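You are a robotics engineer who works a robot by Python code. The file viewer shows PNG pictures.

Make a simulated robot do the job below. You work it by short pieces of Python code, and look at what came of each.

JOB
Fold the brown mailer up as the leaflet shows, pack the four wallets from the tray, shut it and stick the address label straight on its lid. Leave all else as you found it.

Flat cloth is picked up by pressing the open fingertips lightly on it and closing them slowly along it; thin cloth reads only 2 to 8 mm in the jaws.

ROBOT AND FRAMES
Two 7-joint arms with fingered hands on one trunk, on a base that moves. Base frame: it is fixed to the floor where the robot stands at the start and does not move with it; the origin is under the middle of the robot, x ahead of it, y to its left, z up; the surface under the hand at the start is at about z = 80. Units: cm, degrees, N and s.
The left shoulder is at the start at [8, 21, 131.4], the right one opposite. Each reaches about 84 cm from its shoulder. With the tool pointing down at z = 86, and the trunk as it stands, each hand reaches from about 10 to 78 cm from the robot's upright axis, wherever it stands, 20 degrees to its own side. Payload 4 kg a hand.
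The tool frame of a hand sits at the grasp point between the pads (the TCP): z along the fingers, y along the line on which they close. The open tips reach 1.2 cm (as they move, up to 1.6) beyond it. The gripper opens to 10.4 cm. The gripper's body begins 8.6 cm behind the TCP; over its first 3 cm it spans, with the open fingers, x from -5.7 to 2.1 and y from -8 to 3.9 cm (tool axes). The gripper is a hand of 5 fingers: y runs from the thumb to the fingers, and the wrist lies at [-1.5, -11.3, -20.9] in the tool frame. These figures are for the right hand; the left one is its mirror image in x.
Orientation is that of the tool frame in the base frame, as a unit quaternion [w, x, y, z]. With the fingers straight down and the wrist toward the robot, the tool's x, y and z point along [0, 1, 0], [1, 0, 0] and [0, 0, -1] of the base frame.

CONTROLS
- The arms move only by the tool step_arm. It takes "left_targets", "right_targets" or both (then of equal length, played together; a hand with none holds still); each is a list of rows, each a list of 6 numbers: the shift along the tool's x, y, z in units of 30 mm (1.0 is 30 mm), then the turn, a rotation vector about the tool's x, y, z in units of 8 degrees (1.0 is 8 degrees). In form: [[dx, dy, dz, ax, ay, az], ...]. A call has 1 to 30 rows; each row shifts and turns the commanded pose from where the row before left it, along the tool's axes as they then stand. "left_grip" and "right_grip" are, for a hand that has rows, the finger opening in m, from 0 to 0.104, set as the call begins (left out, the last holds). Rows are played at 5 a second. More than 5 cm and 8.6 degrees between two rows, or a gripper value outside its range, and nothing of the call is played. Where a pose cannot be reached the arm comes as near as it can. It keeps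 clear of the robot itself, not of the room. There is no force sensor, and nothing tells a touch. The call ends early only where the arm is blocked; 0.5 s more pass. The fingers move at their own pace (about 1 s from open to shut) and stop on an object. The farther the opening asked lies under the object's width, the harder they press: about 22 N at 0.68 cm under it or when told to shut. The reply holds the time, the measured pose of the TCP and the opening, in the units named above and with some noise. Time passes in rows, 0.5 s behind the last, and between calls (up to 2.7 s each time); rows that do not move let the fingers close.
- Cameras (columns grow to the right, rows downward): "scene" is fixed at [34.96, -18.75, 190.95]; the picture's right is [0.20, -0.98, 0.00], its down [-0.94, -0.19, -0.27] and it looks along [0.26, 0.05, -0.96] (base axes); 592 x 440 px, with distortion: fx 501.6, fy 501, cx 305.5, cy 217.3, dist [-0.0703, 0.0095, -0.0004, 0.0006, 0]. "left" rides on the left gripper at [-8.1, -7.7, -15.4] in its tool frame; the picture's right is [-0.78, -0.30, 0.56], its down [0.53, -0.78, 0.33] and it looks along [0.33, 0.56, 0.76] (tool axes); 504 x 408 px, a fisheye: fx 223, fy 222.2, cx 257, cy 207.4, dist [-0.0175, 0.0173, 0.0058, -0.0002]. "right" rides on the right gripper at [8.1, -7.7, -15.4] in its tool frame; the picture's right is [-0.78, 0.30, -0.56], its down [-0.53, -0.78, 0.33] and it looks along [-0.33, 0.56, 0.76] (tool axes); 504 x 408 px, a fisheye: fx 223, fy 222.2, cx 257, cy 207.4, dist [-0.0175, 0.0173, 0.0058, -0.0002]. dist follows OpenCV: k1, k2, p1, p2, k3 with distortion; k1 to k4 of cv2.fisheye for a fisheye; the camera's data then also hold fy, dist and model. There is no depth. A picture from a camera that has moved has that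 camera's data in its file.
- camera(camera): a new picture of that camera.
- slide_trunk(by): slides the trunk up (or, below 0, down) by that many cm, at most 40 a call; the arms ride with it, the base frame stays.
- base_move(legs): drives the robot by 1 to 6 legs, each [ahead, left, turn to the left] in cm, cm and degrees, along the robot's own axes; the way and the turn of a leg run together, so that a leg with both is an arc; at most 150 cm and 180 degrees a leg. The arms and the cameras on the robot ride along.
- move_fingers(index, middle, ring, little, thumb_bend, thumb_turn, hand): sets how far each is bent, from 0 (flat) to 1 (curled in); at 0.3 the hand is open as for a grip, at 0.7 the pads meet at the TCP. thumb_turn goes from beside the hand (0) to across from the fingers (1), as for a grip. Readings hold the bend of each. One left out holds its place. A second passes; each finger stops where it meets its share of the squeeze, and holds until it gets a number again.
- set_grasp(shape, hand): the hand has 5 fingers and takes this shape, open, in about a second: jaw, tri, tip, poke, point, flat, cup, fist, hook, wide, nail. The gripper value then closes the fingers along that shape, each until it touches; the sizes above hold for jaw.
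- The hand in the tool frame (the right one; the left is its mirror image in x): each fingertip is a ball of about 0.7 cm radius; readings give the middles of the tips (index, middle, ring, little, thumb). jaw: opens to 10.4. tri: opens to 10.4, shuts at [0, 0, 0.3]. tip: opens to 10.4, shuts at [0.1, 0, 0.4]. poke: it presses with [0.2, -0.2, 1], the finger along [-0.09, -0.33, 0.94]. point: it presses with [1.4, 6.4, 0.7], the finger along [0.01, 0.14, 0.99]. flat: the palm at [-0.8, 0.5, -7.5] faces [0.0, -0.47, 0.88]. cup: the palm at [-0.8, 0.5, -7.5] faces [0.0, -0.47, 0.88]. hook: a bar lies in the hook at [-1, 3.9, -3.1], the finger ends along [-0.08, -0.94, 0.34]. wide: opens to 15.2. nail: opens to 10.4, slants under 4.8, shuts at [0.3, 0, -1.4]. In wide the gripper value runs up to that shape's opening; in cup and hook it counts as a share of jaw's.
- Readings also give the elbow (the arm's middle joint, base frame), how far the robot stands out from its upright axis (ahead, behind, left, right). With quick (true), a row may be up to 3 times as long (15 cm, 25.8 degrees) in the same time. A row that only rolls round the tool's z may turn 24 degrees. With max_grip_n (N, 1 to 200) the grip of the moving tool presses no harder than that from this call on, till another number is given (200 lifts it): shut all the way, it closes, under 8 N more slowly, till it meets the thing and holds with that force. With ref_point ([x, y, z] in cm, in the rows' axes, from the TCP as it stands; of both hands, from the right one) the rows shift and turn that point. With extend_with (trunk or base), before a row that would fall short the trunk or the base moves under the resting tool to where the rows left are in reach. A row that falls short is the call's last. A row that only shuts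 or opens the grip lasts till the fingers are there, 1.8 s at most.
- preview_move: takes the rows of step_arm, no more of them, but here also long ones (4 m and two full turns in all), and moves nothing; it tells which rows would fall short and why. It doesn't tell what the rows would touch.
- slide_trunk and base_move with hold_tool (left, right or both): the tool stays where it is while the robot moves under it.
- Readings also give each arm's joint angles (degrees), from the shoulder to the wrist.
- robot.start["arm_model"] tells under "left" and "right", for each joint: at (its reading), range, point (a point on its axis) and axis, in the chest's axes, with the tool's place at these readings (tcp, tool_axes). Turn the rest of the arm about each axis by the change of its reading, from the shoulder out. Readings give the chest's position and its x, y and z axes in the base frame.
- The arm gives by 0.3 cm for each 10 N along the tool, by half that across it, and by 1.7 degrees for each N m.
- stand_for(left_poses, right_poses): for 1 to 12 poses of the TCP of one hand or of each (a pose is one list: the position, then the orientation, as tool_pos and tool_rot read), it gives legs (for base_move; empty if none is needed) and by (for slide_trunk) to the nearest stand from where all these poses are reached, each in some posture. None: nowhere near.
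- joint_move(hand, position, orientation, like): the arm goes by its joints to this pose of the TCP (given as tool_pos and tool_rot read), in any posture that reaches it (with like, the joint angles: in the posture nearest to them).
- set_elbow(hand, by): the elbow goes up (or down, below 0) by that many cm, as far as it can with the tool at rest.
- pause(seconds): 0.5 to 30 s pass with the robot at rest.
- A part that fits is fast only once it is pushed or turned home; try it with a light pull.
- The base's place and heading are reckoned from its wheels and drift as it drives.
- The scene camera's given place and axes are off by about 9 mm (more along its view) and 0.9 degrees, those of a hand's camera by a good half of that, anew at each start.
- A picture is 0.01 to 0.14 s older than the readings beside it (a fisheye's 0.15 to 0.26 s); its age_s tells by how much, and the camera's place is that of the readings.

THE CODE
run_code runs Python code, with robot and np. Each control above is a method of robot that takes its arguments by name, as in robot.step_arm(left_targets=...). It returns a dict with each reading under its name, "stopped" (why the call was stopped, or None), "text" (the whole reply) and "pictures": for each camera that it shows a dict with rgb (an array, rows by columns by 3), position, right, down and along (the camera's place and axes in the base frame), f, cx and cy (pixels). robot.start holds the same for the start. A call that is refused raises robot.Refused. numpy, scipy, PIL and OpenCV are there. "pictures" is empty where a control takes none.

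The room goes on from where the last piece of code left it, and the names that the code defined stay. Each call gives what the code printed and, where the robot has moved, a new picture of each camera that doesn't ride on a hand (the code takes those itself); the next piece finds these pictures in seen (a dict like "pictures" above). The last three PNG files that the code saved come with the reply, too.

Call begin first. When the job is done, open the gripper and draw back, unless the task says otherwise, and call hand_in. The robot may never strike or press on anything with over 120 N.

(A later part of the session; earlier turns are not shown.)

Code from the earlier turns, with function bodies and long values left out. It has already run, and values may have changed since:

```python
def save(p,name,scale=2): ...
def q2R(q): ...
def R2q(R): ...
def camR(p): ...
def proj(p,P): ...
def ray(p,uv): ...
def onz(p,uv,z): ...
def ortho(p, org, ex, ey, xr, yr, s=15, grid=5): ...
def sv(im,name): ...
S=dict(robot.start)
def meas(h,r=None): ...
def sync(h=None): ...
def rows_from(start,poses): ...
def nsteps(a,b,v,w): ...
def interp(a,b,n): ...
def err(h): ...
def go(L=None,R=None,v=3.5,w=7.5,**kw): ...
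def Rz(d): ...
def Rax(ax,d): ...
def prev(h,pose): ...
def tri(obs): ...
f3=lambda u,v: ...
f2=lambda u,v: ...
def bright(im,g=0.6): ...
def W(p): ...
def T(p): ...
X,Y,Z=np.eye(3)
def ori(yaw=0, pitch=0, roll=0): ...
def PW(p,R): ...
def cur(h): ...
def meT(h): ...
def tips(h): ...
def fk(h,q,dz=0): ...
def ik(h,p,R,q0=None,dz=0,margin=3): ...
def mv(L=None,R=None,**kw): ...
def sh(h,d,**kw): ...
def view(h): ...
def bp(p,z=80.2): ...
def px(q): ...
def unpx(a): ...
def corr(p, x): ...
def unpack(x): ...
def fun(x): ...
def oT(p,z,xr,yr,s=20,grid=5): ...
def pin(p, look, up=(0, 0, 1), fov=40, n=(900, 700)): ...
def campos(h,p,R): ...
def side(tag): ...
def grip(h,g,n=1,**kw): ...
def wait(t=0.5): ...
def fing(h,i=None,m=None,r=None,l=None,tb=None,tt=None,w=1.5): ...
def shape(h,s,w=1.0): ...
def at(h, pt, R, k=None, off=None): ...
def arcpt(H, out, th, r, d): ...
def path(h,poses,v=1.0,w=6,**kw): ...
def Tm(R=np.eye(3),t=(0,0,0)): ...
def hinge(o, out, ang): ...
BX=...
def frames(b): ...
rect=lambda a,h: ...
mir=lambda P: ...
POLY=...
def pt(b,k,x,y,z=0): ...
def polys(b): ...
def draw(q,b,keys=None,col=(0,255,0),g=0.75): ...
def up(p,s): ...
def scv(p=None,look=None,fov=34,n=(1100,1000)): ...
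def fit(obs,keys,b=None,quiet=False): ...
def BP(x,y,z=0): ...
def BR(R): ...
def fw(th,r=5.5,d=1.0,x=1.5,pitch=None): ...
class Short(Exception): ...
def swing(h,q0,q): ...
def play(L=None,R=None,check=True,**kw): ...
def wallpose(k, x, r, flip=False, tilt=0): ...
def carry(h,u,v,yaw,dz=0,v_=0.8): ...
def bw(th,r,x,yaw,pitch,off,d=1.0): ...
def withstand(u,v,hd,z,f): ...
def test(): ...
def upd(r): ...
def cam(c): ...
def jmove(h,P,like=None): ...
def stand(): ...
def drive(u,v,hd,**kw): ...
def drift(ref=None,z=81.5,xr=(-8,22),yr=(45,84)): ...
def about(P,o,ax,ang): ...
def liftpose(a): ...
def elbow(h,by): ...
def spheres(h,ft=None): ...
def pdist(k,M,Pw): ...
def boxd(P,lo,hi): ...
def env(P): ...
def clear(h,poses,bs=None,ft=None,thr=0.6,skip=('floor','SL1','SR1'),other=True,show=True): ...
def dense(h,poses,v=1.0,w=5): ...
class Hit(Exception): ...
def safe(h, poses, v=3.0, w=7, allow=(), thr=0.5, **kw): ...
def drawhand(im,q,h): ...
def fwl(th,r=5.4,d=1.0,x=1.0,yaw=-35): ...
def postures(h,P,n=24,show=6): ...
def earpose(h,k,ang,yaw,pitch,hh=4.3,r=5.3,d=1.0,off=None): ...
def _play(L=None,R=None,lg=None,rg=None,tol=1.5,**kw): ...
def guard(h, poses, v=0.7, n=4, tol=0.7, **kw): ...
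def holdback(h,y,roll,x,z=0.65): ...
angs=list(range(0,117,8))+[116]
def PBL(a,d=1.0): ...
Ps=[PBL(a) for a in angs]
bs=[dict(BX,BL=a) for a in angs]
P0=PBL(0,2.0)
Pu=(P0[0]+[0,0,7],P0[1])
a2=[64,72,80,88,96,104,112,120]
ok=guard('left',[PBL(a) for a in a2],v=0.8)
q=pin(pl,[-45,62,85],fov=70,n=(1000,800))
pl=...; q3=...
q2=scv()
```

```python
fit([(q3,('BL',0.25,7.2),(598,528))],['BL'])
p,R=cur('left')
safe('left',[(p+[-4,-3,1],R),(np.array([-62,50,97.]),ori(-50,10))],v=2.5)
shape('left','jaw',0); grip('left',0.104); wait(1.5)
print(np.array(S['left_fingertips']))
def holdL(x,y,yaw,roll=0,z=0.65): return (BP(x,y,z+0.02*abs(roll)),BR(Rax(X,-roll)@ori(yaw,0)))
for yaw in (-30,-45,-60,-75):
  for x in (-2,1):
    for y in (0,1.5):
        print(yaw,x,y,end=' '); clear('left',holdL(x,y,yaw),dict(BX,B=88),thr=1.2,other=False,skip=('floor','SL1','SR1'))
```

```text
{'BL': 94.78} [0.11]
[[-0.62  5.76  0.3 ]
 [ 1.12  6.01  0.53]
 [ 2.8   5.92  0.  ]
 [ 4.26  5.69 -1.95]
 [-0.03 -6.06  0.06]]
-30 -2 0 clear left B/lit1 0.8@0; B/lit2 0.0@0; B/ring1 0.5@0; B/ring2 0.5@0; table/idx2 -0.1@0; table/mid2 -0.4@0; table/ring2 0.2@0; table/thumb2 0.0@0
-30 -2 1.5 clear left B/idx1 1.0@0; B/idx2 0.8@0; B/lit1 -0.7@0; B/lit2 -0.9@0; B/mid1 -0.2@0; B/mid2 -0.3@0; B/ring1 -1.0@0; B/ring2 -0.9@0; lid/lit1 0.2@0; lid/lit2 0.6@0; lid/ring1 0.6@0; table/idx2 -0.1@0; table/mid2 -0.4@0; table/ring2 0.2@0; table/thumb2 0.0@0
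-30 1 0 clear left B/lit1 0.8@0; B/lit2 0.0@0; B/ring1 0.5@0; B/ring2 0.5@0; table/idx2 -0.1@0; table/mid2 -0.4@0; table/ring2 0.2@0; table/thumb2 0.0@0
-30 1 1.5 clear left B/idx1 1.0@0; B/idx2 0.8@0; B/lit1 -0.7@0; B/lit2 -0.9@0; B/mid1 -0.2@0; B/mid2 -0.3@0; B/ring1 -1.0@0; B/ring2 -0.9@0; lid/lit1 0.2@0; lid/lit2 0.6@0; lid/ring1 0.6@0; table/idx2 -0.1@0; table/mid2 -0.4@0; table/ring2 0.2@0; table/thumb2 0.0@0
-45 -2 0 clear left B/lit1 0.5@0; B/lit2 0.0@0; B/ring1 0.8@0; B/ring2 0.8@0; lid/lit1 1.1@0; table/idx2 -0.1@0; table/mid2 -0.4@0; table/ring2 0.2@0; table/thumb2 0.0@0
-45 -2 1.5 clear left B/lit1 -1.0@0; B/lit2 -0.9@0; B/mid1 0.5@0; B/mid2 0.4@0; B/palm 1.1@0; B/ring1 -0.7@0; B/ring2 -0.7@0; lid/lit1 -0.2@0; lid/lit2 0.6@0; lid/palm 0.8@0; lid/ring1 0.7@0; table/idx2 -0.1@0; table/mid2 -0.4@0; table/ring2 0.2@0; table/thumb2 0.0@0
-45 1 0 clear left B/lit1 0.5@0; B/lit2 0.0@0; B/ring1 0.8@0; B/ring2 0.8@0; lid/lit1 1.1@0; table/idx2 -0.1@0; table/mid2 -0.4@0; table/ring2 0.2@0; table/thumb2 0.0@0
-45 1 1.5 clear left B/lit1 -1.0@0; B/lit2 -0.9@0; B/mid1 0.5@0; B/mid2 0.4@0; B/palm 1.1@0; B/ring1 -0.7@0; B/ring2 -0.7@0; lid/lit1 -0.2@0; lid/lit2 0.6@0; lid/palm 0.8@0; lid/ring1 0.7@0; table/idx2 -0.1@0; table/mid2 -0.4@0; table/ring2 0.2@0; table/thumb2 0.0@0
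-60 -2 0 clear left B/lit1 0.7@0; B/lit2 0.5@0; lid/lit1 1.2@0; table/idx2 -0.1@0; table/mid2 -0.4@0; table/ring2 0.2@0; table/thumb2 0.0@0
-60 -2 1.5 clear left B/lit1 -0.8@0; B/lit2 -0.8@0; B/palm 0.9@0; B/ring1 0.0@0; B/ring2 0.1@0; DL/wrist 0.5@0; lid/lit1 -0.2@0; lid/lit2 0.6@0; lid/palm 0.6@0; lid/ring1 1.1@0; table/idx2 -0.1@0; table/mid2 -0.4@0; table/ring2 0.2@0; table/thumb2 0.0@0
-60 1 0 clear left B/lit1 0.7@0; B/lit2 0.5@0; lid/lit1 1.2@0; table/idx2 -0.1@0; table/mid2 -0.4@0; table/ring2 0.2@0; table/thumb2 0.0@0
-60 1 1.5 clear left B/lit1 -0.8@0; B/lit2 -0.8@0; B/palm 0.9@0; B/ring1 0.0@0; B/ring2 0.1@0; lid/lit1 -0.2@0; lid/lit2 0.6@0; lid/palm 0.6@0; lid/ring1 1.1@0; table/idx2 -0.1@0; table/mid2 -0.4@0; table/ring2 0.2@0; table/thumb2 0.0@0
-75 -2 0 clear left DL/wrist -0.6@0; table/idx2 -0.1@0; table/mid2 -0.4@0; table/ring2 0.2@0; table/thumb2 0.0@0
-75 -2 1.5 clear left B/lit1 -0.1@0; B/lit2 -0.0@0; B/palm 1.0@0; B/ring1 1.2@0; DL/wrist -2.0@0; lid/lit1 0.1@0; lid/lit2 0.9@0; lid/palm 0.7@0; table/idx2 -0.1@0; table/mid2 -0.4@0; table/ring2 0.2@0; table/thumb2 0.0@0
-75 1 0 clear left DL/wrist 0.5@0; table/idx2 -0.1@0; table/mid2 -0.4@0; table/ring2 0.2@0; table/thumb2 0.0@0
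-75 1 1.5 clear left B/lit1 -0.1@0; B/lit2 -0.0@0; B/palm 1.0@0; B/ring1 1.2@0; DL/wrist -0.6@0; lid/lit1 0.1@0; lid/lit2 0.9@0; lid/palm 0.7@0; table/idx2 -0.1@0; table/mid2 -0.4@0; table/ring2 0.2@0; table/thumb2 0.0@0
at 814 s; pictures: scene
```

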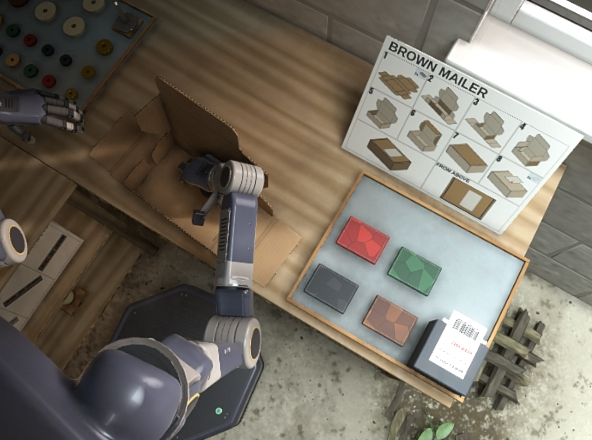

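```python
P1=holdback('right',1.9,6,2,z=2.0); P2=holdback('right',-1.0,6,2,z=2.5)
print(meT('right')[0],cur('right')[0],P1[0])
path('right',[P1,P2],v=0.8)
BX['B']=92
P3=holdback('right',-1.5,8,2,z=13)
safe('right',[P3],v=2.5,thr=0.3)
wait(1)
PR0=(np.array([-8,48,99.]),ori(50,15))
safe('right',[(BP(6,-6,17),BR(ori(75,0))),PR0],v=3)
shape('right','point',1.5)
print(S['right_fingertips'],S['right_joint angles'],S['left_joint angles'])
q2=scv(); sv(draw(q2,BX),'b.png')
pr=cam('right'); q=pin(pr,[-28,58,85],fov=70,n=(1000,800)); sv(draw(q,BX),'a.png')
pl=cam('left'); q3=pin(pl,[-42,58,85],fov=70,n=(1000,800)); sv(draw(q3,BX),'c.png')
```

```text
[-32.65387613  57.49682591  81.36      ] [-33.00000065  57.57044457  80.82      ] [-33.00000065  57.57044457  82.17      ]
[[1.33, 6.34, 0.02], [-1.0, -0.74, -5.7], [-2.52, -0.98, -6.22], [-3.66, -1.04, -6.53], [1.69, 3.08, -2.75]] [50.3, -1.1, 1.5, 129.2, 60.7, -115.7, -60.5] [44.5, 20.8, -5.2, 102.5, 56.0, -115.6, -67.4]
at 830 s; pictures: scene, b.png, a.png, c.png
```

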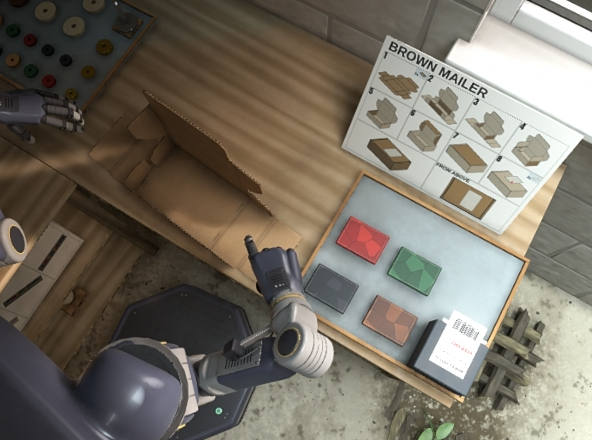

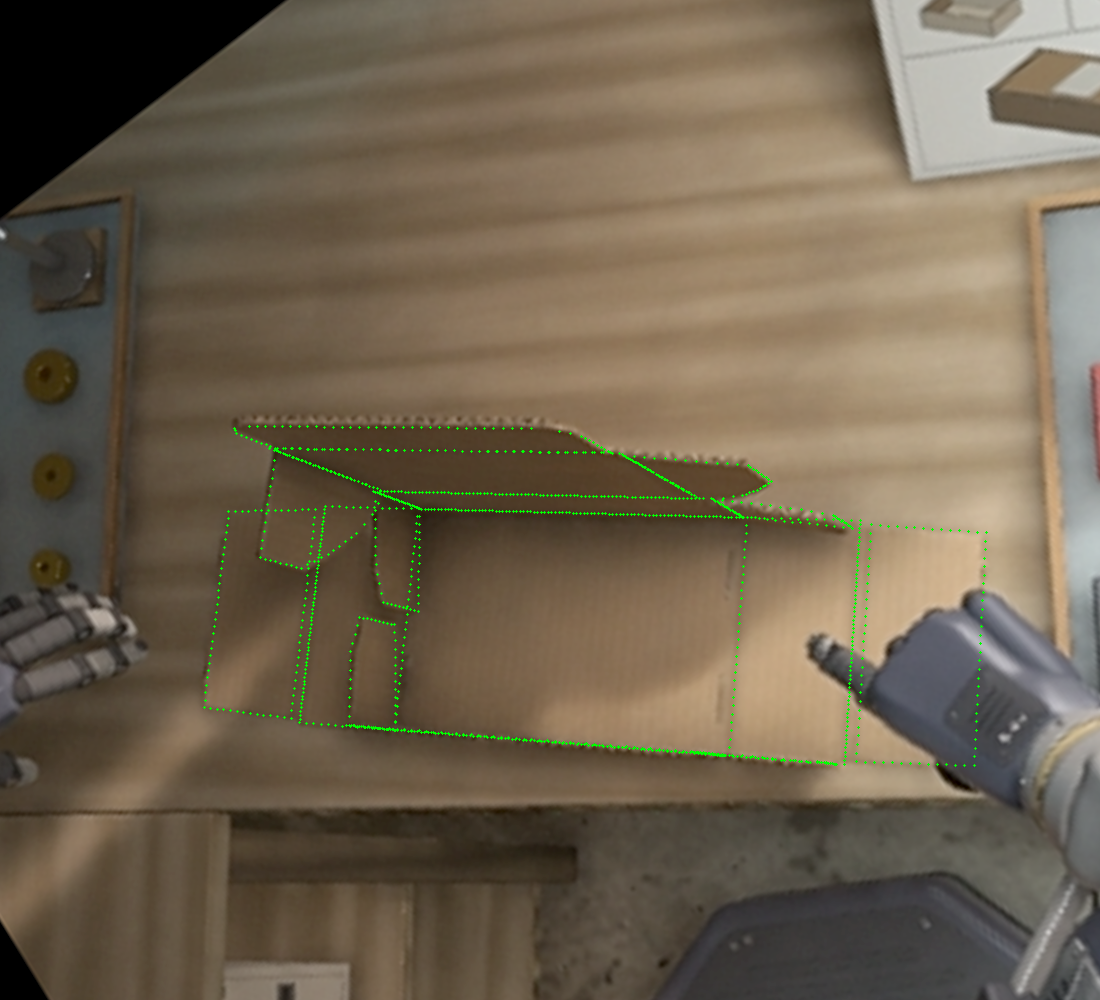

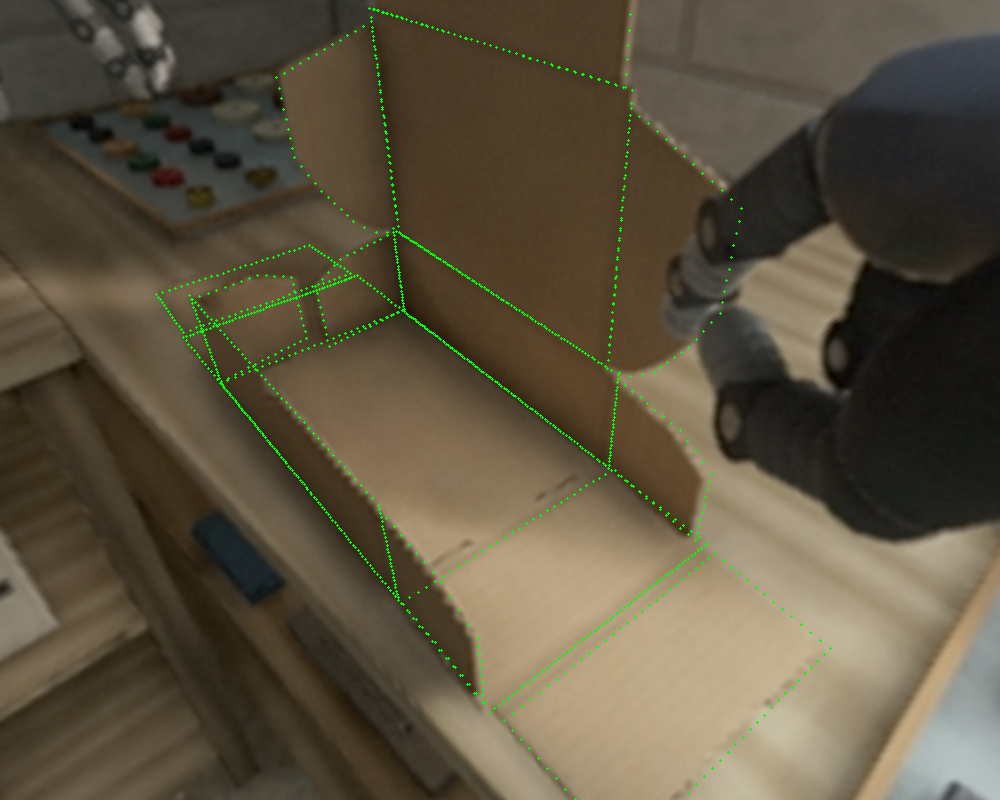

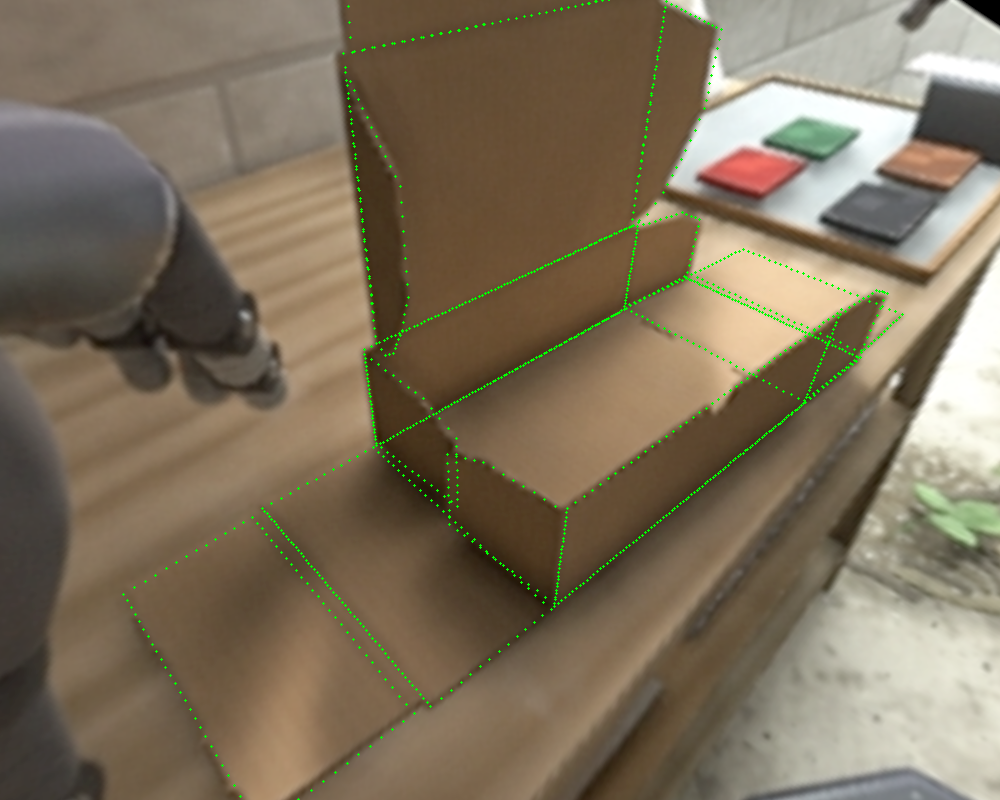

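```python
BX['B']=91
H0=holdL(-1,-1.5,-45,z=14); H1=holdL(-1,-0.8,-45,z=2.2); H2=holdL(-1,0.45,-45,z=2.0); H3=holdL(-1,0.45,-45,z=0.65)
way=[(np.array([-58,46,97.]),ori(-50,5)),(BP(-8,-9,15),BR(ori(-45,0))),H0,H1]
clear('left',dense('left',way),thr=1.0)
safe('left',way,v=2.5,thr=0.3)
path('left',[H2,H3],v=0.5); wait(1)
print(err('left'),S['left_joint angles'])
BX['B']=85
q2=scv(); sv(draw(q2,BX),'b.png')
pr=cam('right'); q=pin(pr,[-28,58,85],fov=70,n=(1000,800)); sv(draw(q,BX),'a.png')
```

```text
clear left B/lit2 0.7@43; lid/lit2 0.8@39
(array([ 0.06, -0.36,  0.64]), array([-1.7, -0.8,  0. ])) [30.1, 9.9, -51.3, 90.4, 31.5, -65.5, -40.1]
at 841 s; pictures: scene, b.png, a.png
```

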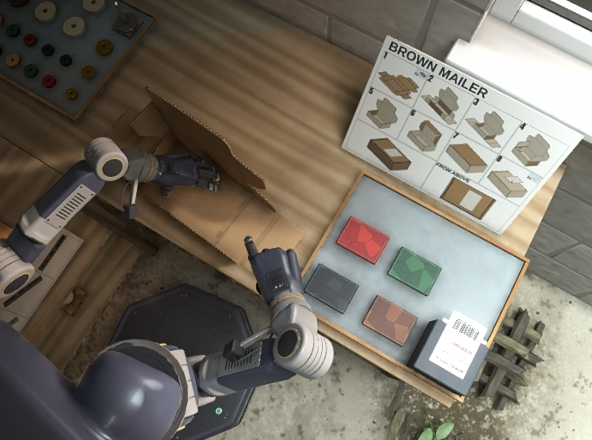

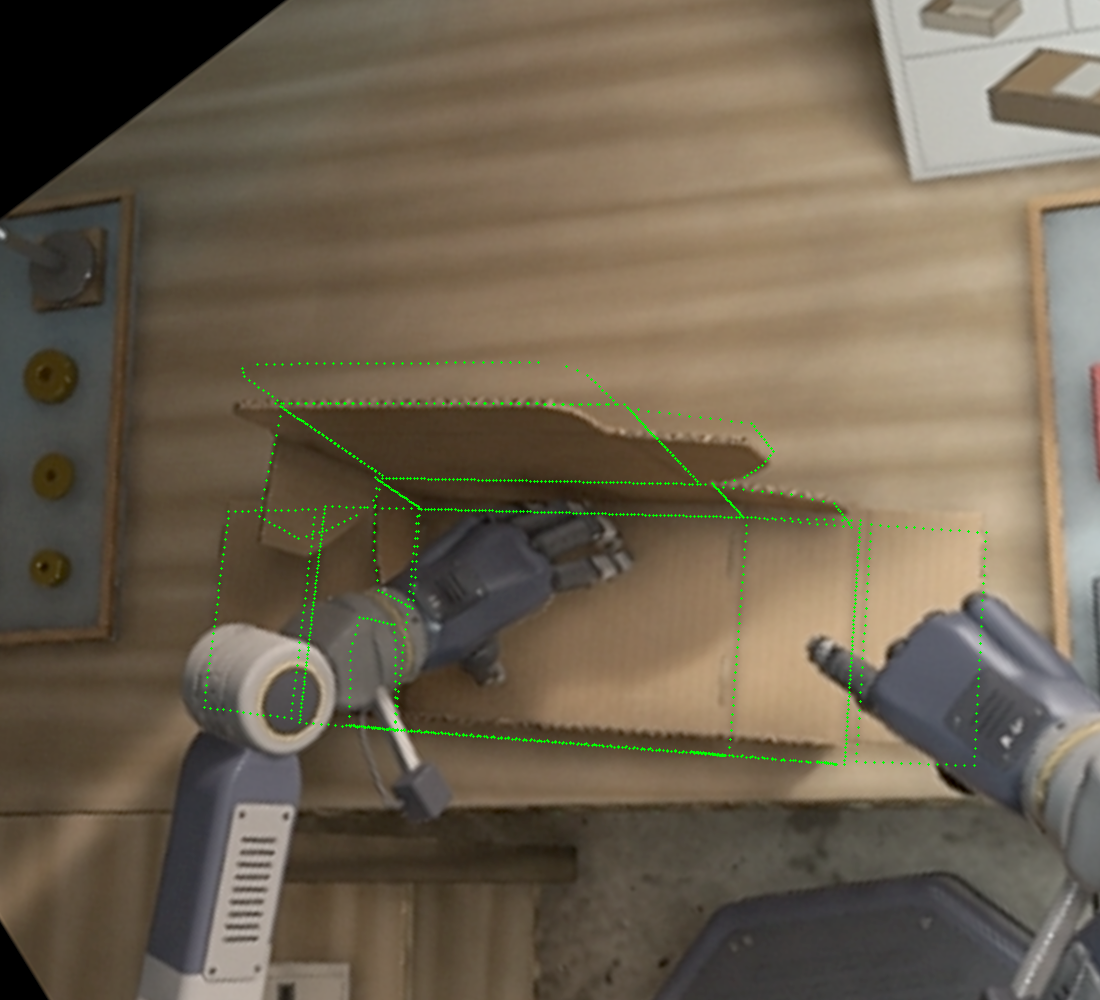

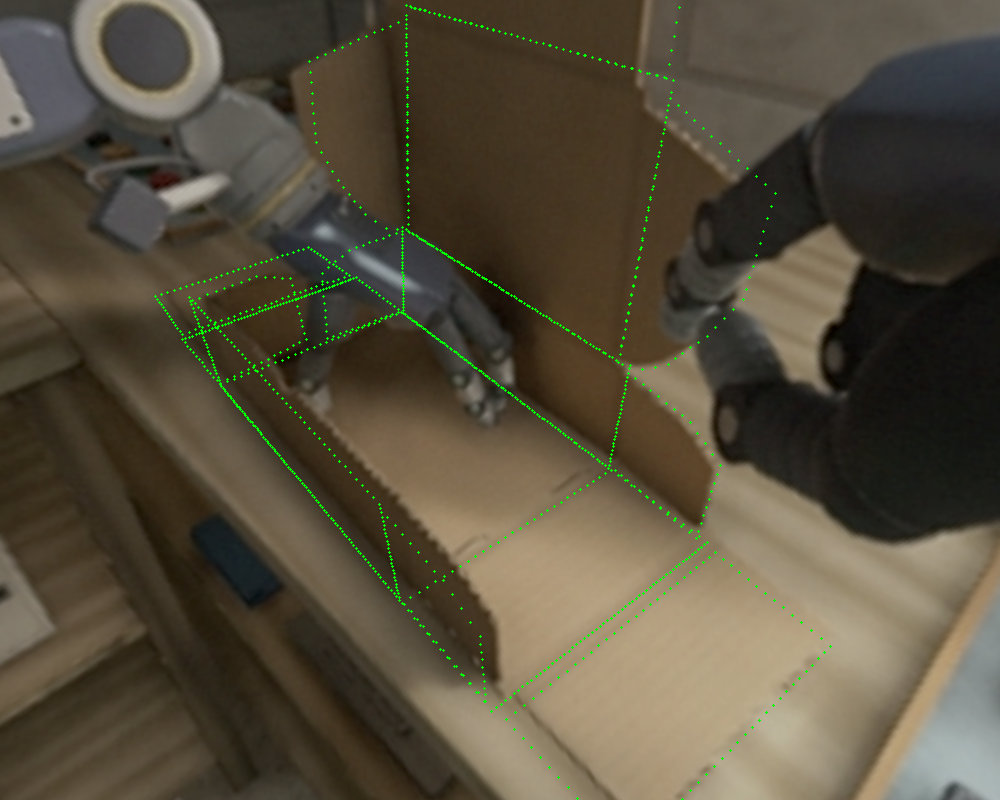

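```python
fit([(q2,('tuck',-10.4,0),(279,432)),(q2,('SR2',7.15,7.15),(986,514)),(q2,('FR',0.25,7.2),(838,748)),(q,('floor',11.85,7.7),(615,459)),(q,('FR',0.25,7.2),(497,682)),(q,('lid',10.8,14.95),(640,88))][1:],['u','v','yaw','B','F'])
print(S['left_fingertips'],{k:v for k,v in S.items() if 'bend' in k or 'finger' in k and 'tips' not in k})
sv(draw(q2,BX),'b.png');sv(draw(q,BX),'a.png')
```

```text
{'u': -35.86, 'v': 52.33, 'yaw': 19.45, 'B': 54.11, 'F': 353.62} [6.7  4.15 3.81 4.2  0.25]
[[-0.62, 5.76, 0.3], [1.11, 5.93, 0.31], [2.8, 5.92, 0.0], [4.16, 5.4, -1.71], [0.0, -5.77, 0.18]] {'left_bend': [0.31, 0.3, 0.3, 0.34, 0.36, 0.97], 'right_bend': [0.28, 1.0, 1.0, 1.0, 0.99, 0.87]}
at 841 s; pictures: b.png, a.png
```

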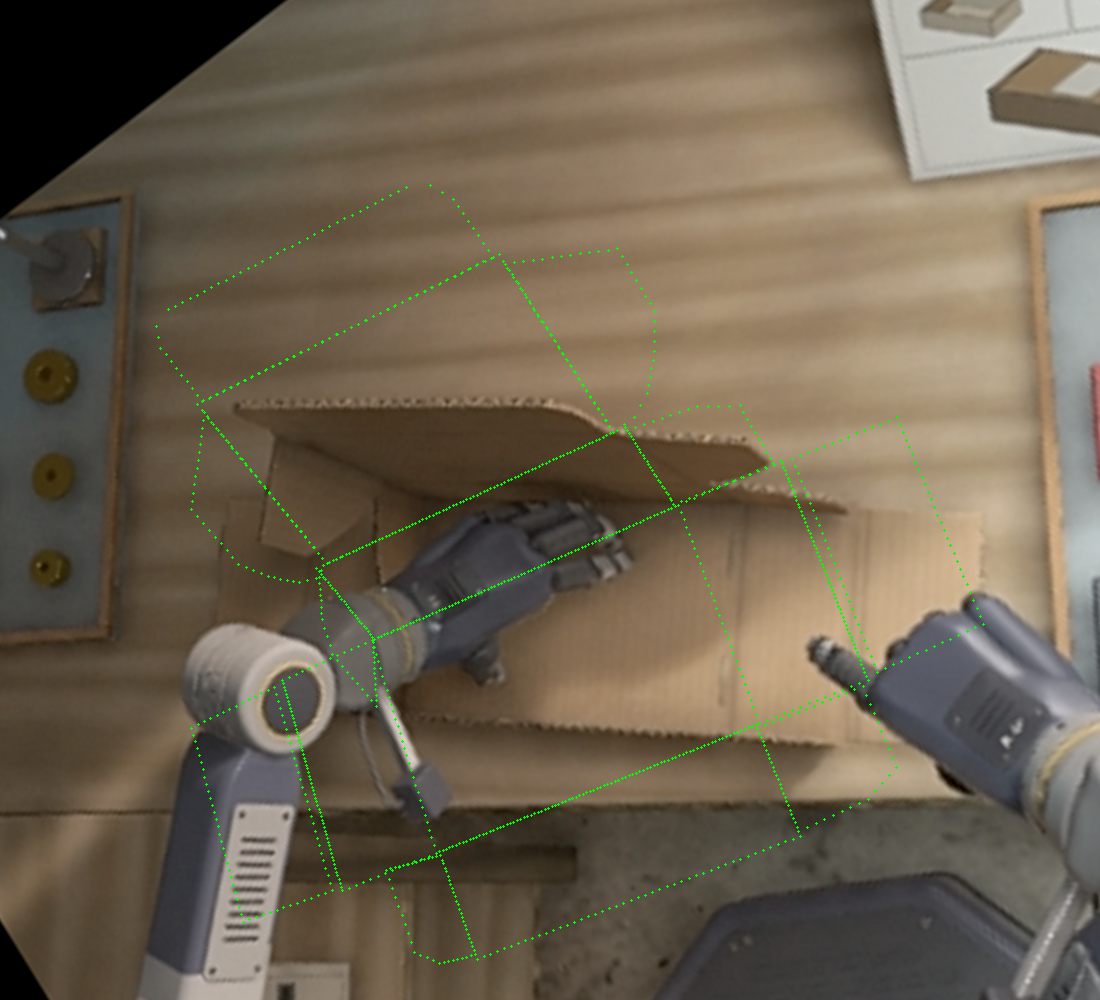

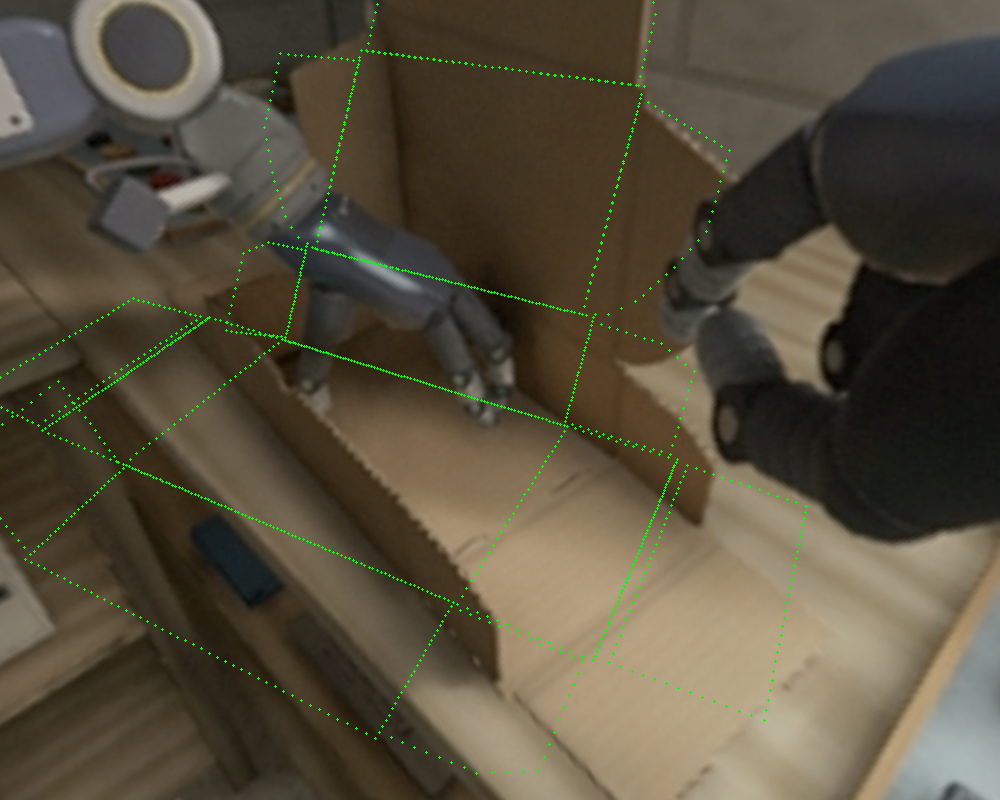

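```python
BX.update(u=-35.18,v=55.88,yaw=-5.74,F=87.86,B=85)
def nearv(q,uv,b=None,keys=None):
    b=BX if b is None else b; best=None; M=frames(b)
    for k,P in POLY.items():
        if keys and k not in keys: continue
        for x,y in P:
            w=W((M[k]@np.array([x,y,0,1.]))[:3]); d=np.linalg.norm(proj(q,w[None])[0]-uv)
            if best is None or d<best[0]-1e-6: best=(d,(k,x,y))
    return best[1]
def fit2(obs,keys,b=None):
    o=[]
    for it in obs:
        q,k,m,t=it if len(it)==4 else (it[0],it[1],it[2],it[2])
        v=nearv(q,np.array(m,float),b,[k]); o.append((q,v,t))
    print([x[1] for x in o]); fit(o,keys,b)
fit2([(q2,'SR2',(986,532),(983,514)),(q2,'FR',(838,764),(836,747)),(q,'floor',(610,468),(615,459)),(q,'FR',(486,700),(497,682)),(q,'lid',(672,80),(640,88)),(q2,'lid',(281,406),(277,434)),(q2,'SL2',(229,512),(226,500))],['u','v','yaw','B','F'])
sv(draw(q2,BX),'b.png');sv(draw(q,BX),'a.png')
```

```text
[('SR2', -7.15, 7.15), ('FR', 0.25, 7.2), ('floor', 11.85, 7.7), ('FR', 0.25, 7.2), ('lid', 10.8, 14.95), ('lid', -10.8, 14.95), ('SL2', 7.15, 7.15)]
{'u': -35.28, 'v': 56.81, 'yaw': -5.55, 'B': 92.16, 'F': 91.5} [0.14 0.08 0.28 0.2  0.16 0.54 0.1 ]
at 841 s; pictures: b.png, a.png
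```

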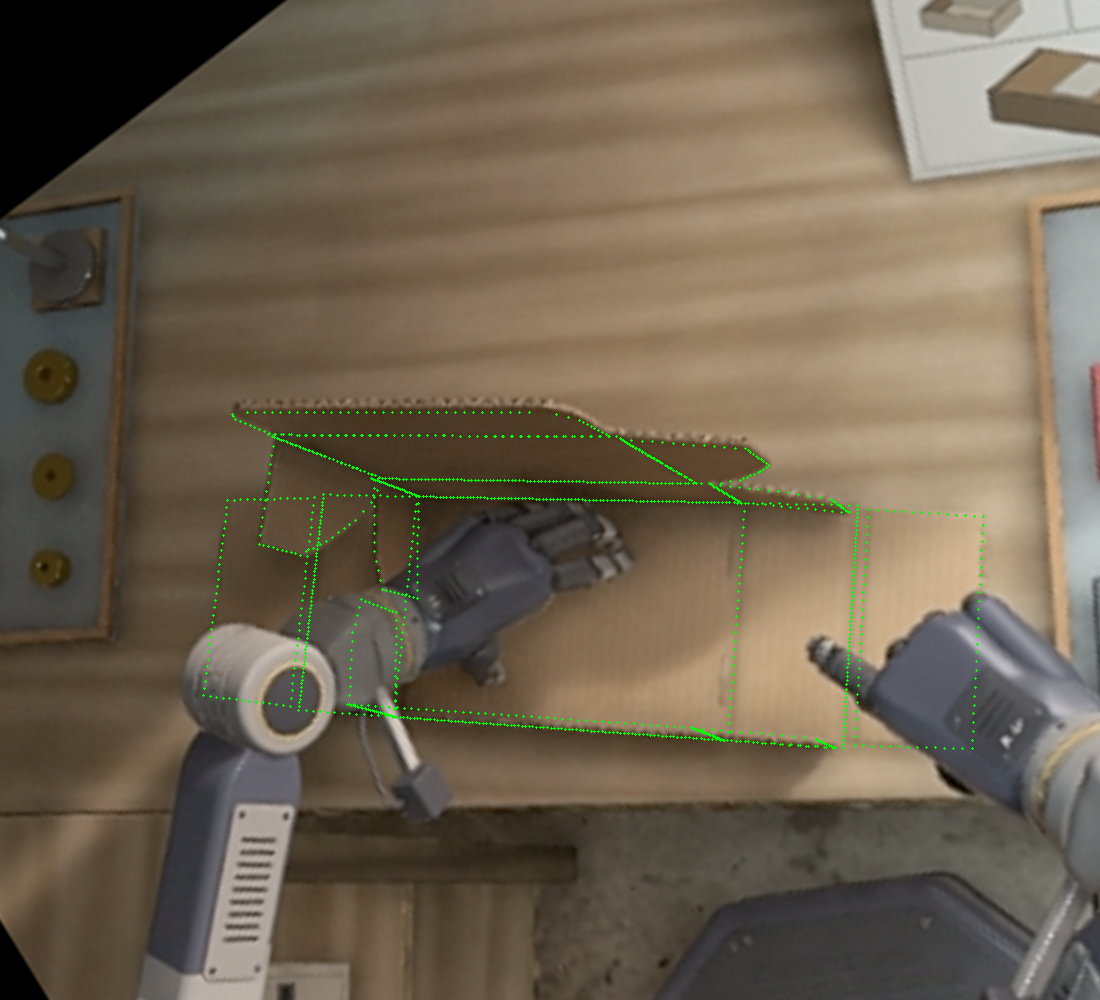

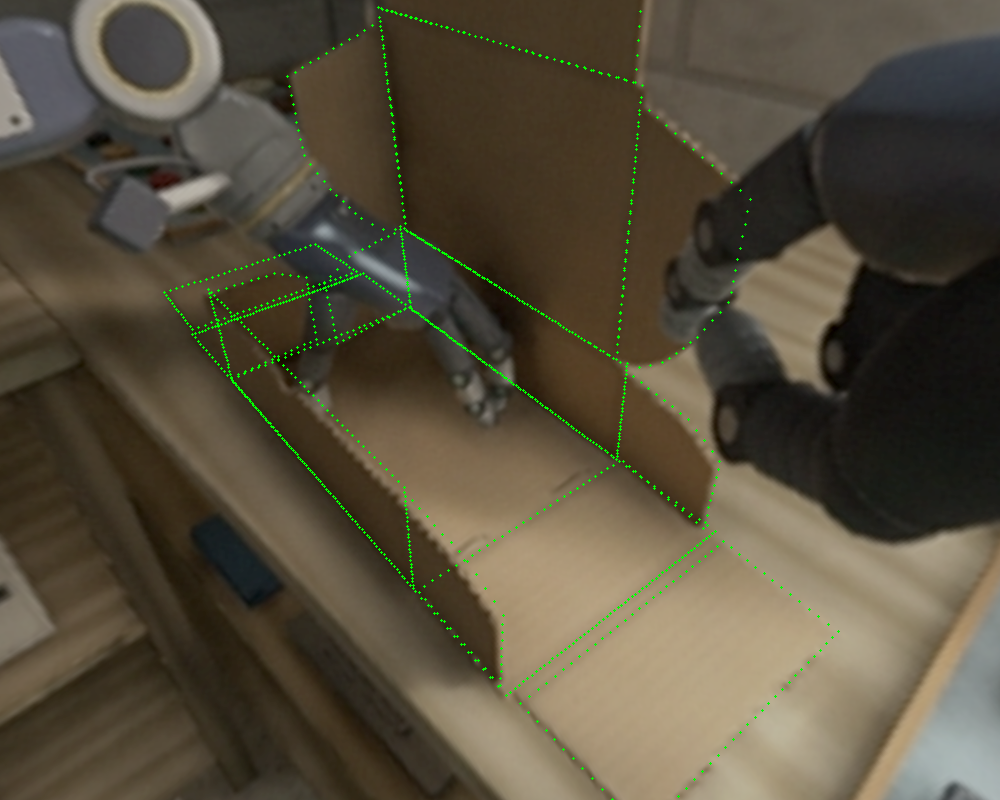

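```python
print(fing('left',l=0.24)); print(S['left_bend'],err('left'))
BX['B']=86; BX['F']=89
pr=cam('right'); q=pin(pr,[-28,58,85],fov=70,n=(1000,800)); sv(draw(q,BX),'a.png')
def PBR(a,d=1.0): return earpose('right','BR',a,np.interp(a,[0,40,115],[62,72,74])+0,np.interp(a,[0,40,90,115],[8,15,28,30]),hh=np.interp(a,[0,60],[5.0,4.3]),r=5.4,d=d)
def PFR(a,d=1.0): return earpose('right','FR',a,np.interp(a,[0,60,115],[30,60,75]),np.interp(a,[0,115],[25,30]),hh=4.3,r=5.4,d=d)
angs=list(range(0,121,8))
clear('right',[PBR(a) for a in angs],[dict(BX,BR=a) for a in angs],thr=1.0)
clear('right',[PFR(a) for a in angs],[dict(BX,FR=a,BR=92) for a in angs],thr=1.0)
```

```text
[[-0.62  5.76  0.3 ]
 [ 1.02  5.98  0.39]
 [ 2.8   5.92  0.  ]
 [ 4.4   5.93 -1.99]
 [ 0.02 -5.72  0.13]]
[0.31, 0.3, 0.3, 0.27, 0.38, 0.97] (array([ 0.06, -0.37,  0.63]), array([-1.4, -0.7,  0.3]))
clear right BR/idx2 -0.1@15
clear right FR/idx2 -0.1@13
at 846 s; pictures: scene, a.png
```

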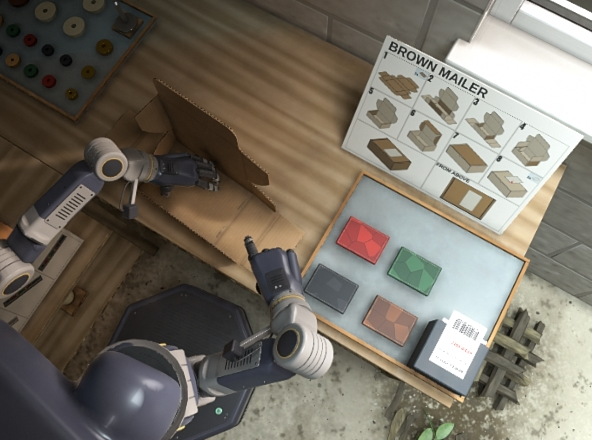

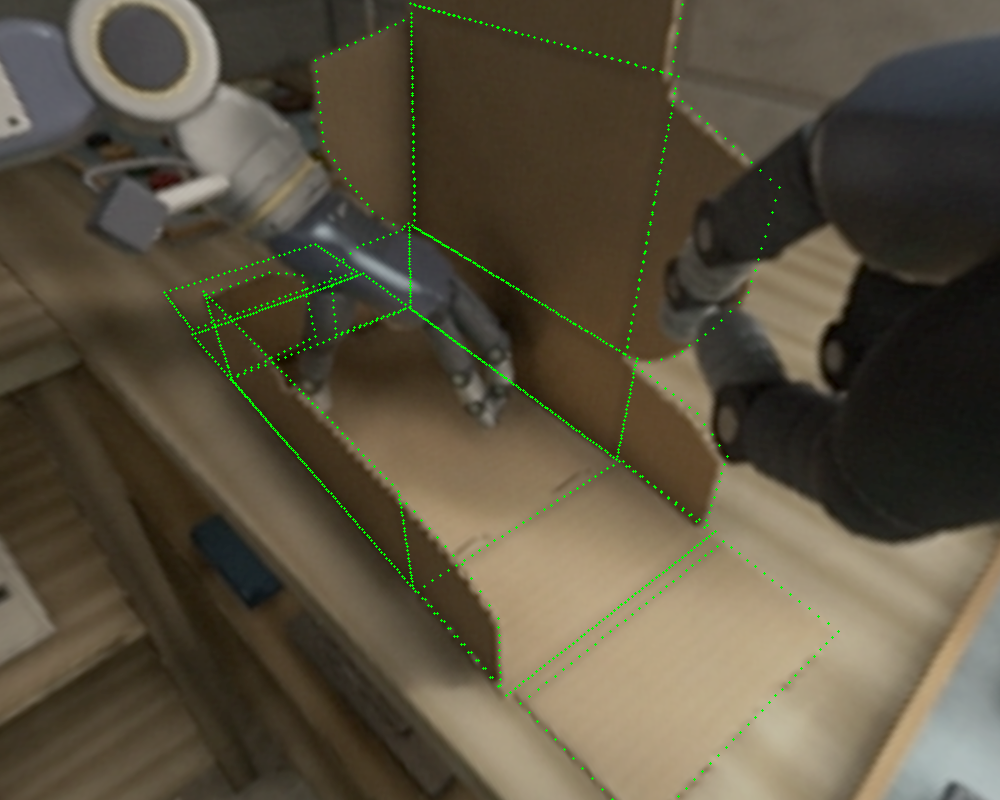

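```python
fing('left',l=0.21,w=0.5); BX['B']=85
P0=PBR(0,2.0); Pu=(P0[0]+[2.5,0,8],P0[1])
way=[(Pu[0]+[1,-3,3],Pu[1]),Pu,(P0[0]+[2.5,0,1],P0[1]),P0]
clear('right',dense('right',way),thr=1.0)
safe('right',way,v=2.5)
ok=guard('right',[PBR(a) for a in angs[:8]],v=0.8)
print(ok,err('left'),err('right'),S['right_joint angles'])
BX['BR']=angs[7]; wait(0.5)
pr=cam('right'); q=pin(pr,[-24,60,85],fov=70,n=(1000,800)); sv(draw(q,BX),'a.png')
q2=scv(); sv(draw(q2,BX),'b.png')
```

```text
clear right ok
True (array([ 0.04, -0.42,  0.64]), array([-1.4, -0.7,  0. ])) (array([0.03, 0.12, 0.19]), array([-0.1,  0. , -0. ])) [36.6, 5.0, -8.2, 86.5, 56.8, -89.3, -87.8]
at 856 s; pictures: scene, a.png, b.png
```

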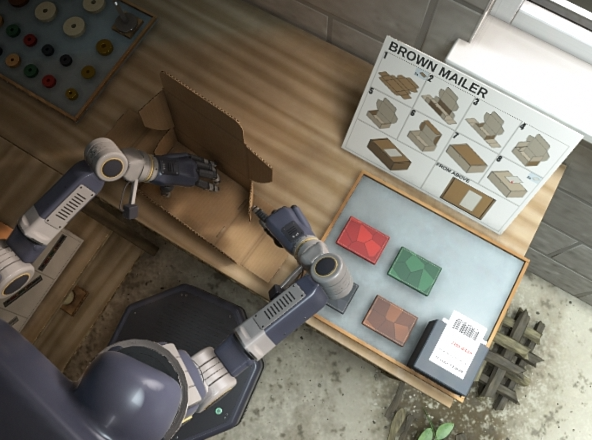

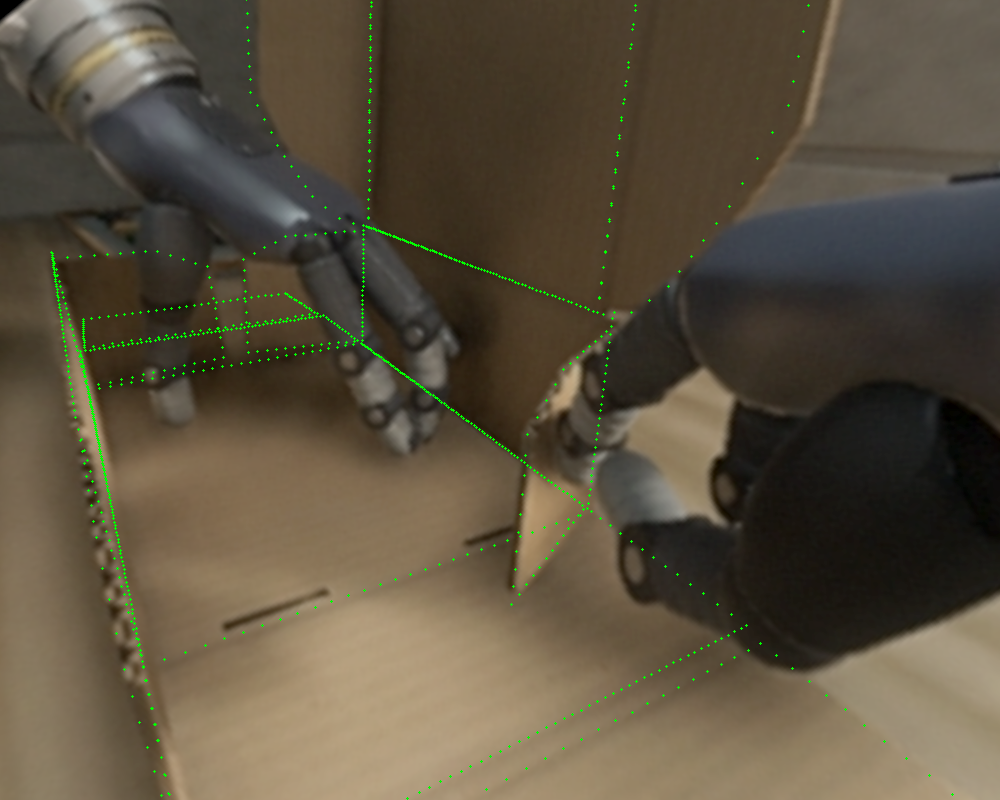

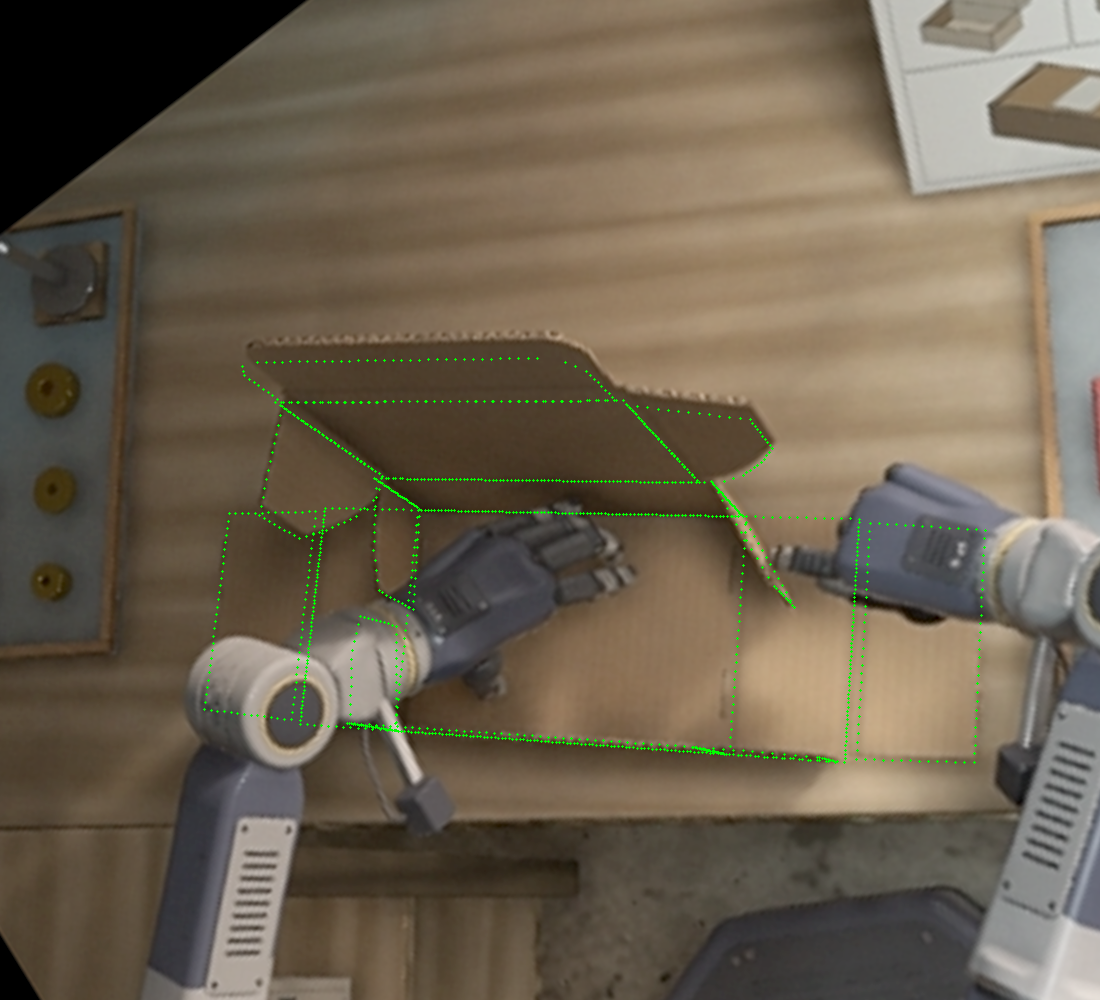

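```python
BX['B']=83
a2=[64,72,80,88,96,104,112,117]
ok=guard('right',[PBR(a) for a in a2],v=0.8)
print(ok,err('left'),err('right'))
assert ok
BX['BR']=117; wait(2.5)
path('right',[PBR(a) for a in (108,96,84,74)],v=1.2)
mv(R=PBR(74,3.5),v=1.5); BX['BR']=90; wait(0.5)
pr=cam('right'); q=pin(pr,[-24,60,85],fov=70,n=(1000,800)); sv(draw(q,BX),'c.png')
P0=PFR(0,2.0)
p,R=cur('right')
way=[(p+[3,-2,7],R),(P0[0]+[2,-1,8],P0[1]),(P0[0]+[1,-1,3],P0[1]),P0]
clear('right',dense('right',way),thr=1.0)
safe('right',way,v=2.5)
ok=guard('right',[PFR(a) for a in angs[:8]],v=0.8)
print(ok,err('left'),err('right'),S['right_joint angles'])
BX['FR']=angs[7]; wait(0.5)
pr=cam('right'); q=pin(pr,[-24,54,85],fov=70,n=(1000,800)); sv(draw(q,BX),'a.png')
q2=scv(); sv(draw(q2,BX),'b.png')
```

```text
True (array([ 0.1 , -0.4 ,  0.64]), array([-1.4, -0.7,  0.1])) (array([-0.02,  0.24, -0.06]), array([-0.4,  0.1,  0.1]))
clear right FR/idx2 0.9@34
True (array([ 0.07, -0.37,  0.64]), array([-1.3, -0.7,  0.1])) (array([0.11, 0.01, 0.07]), array([-0.1, -0. ,  0.3])) [62.6, -21.9, -12.8, 99.5, 59.0, -89.7, -103.0]
at 876 s; pictures: scene, c.png, a.png, b.png
```

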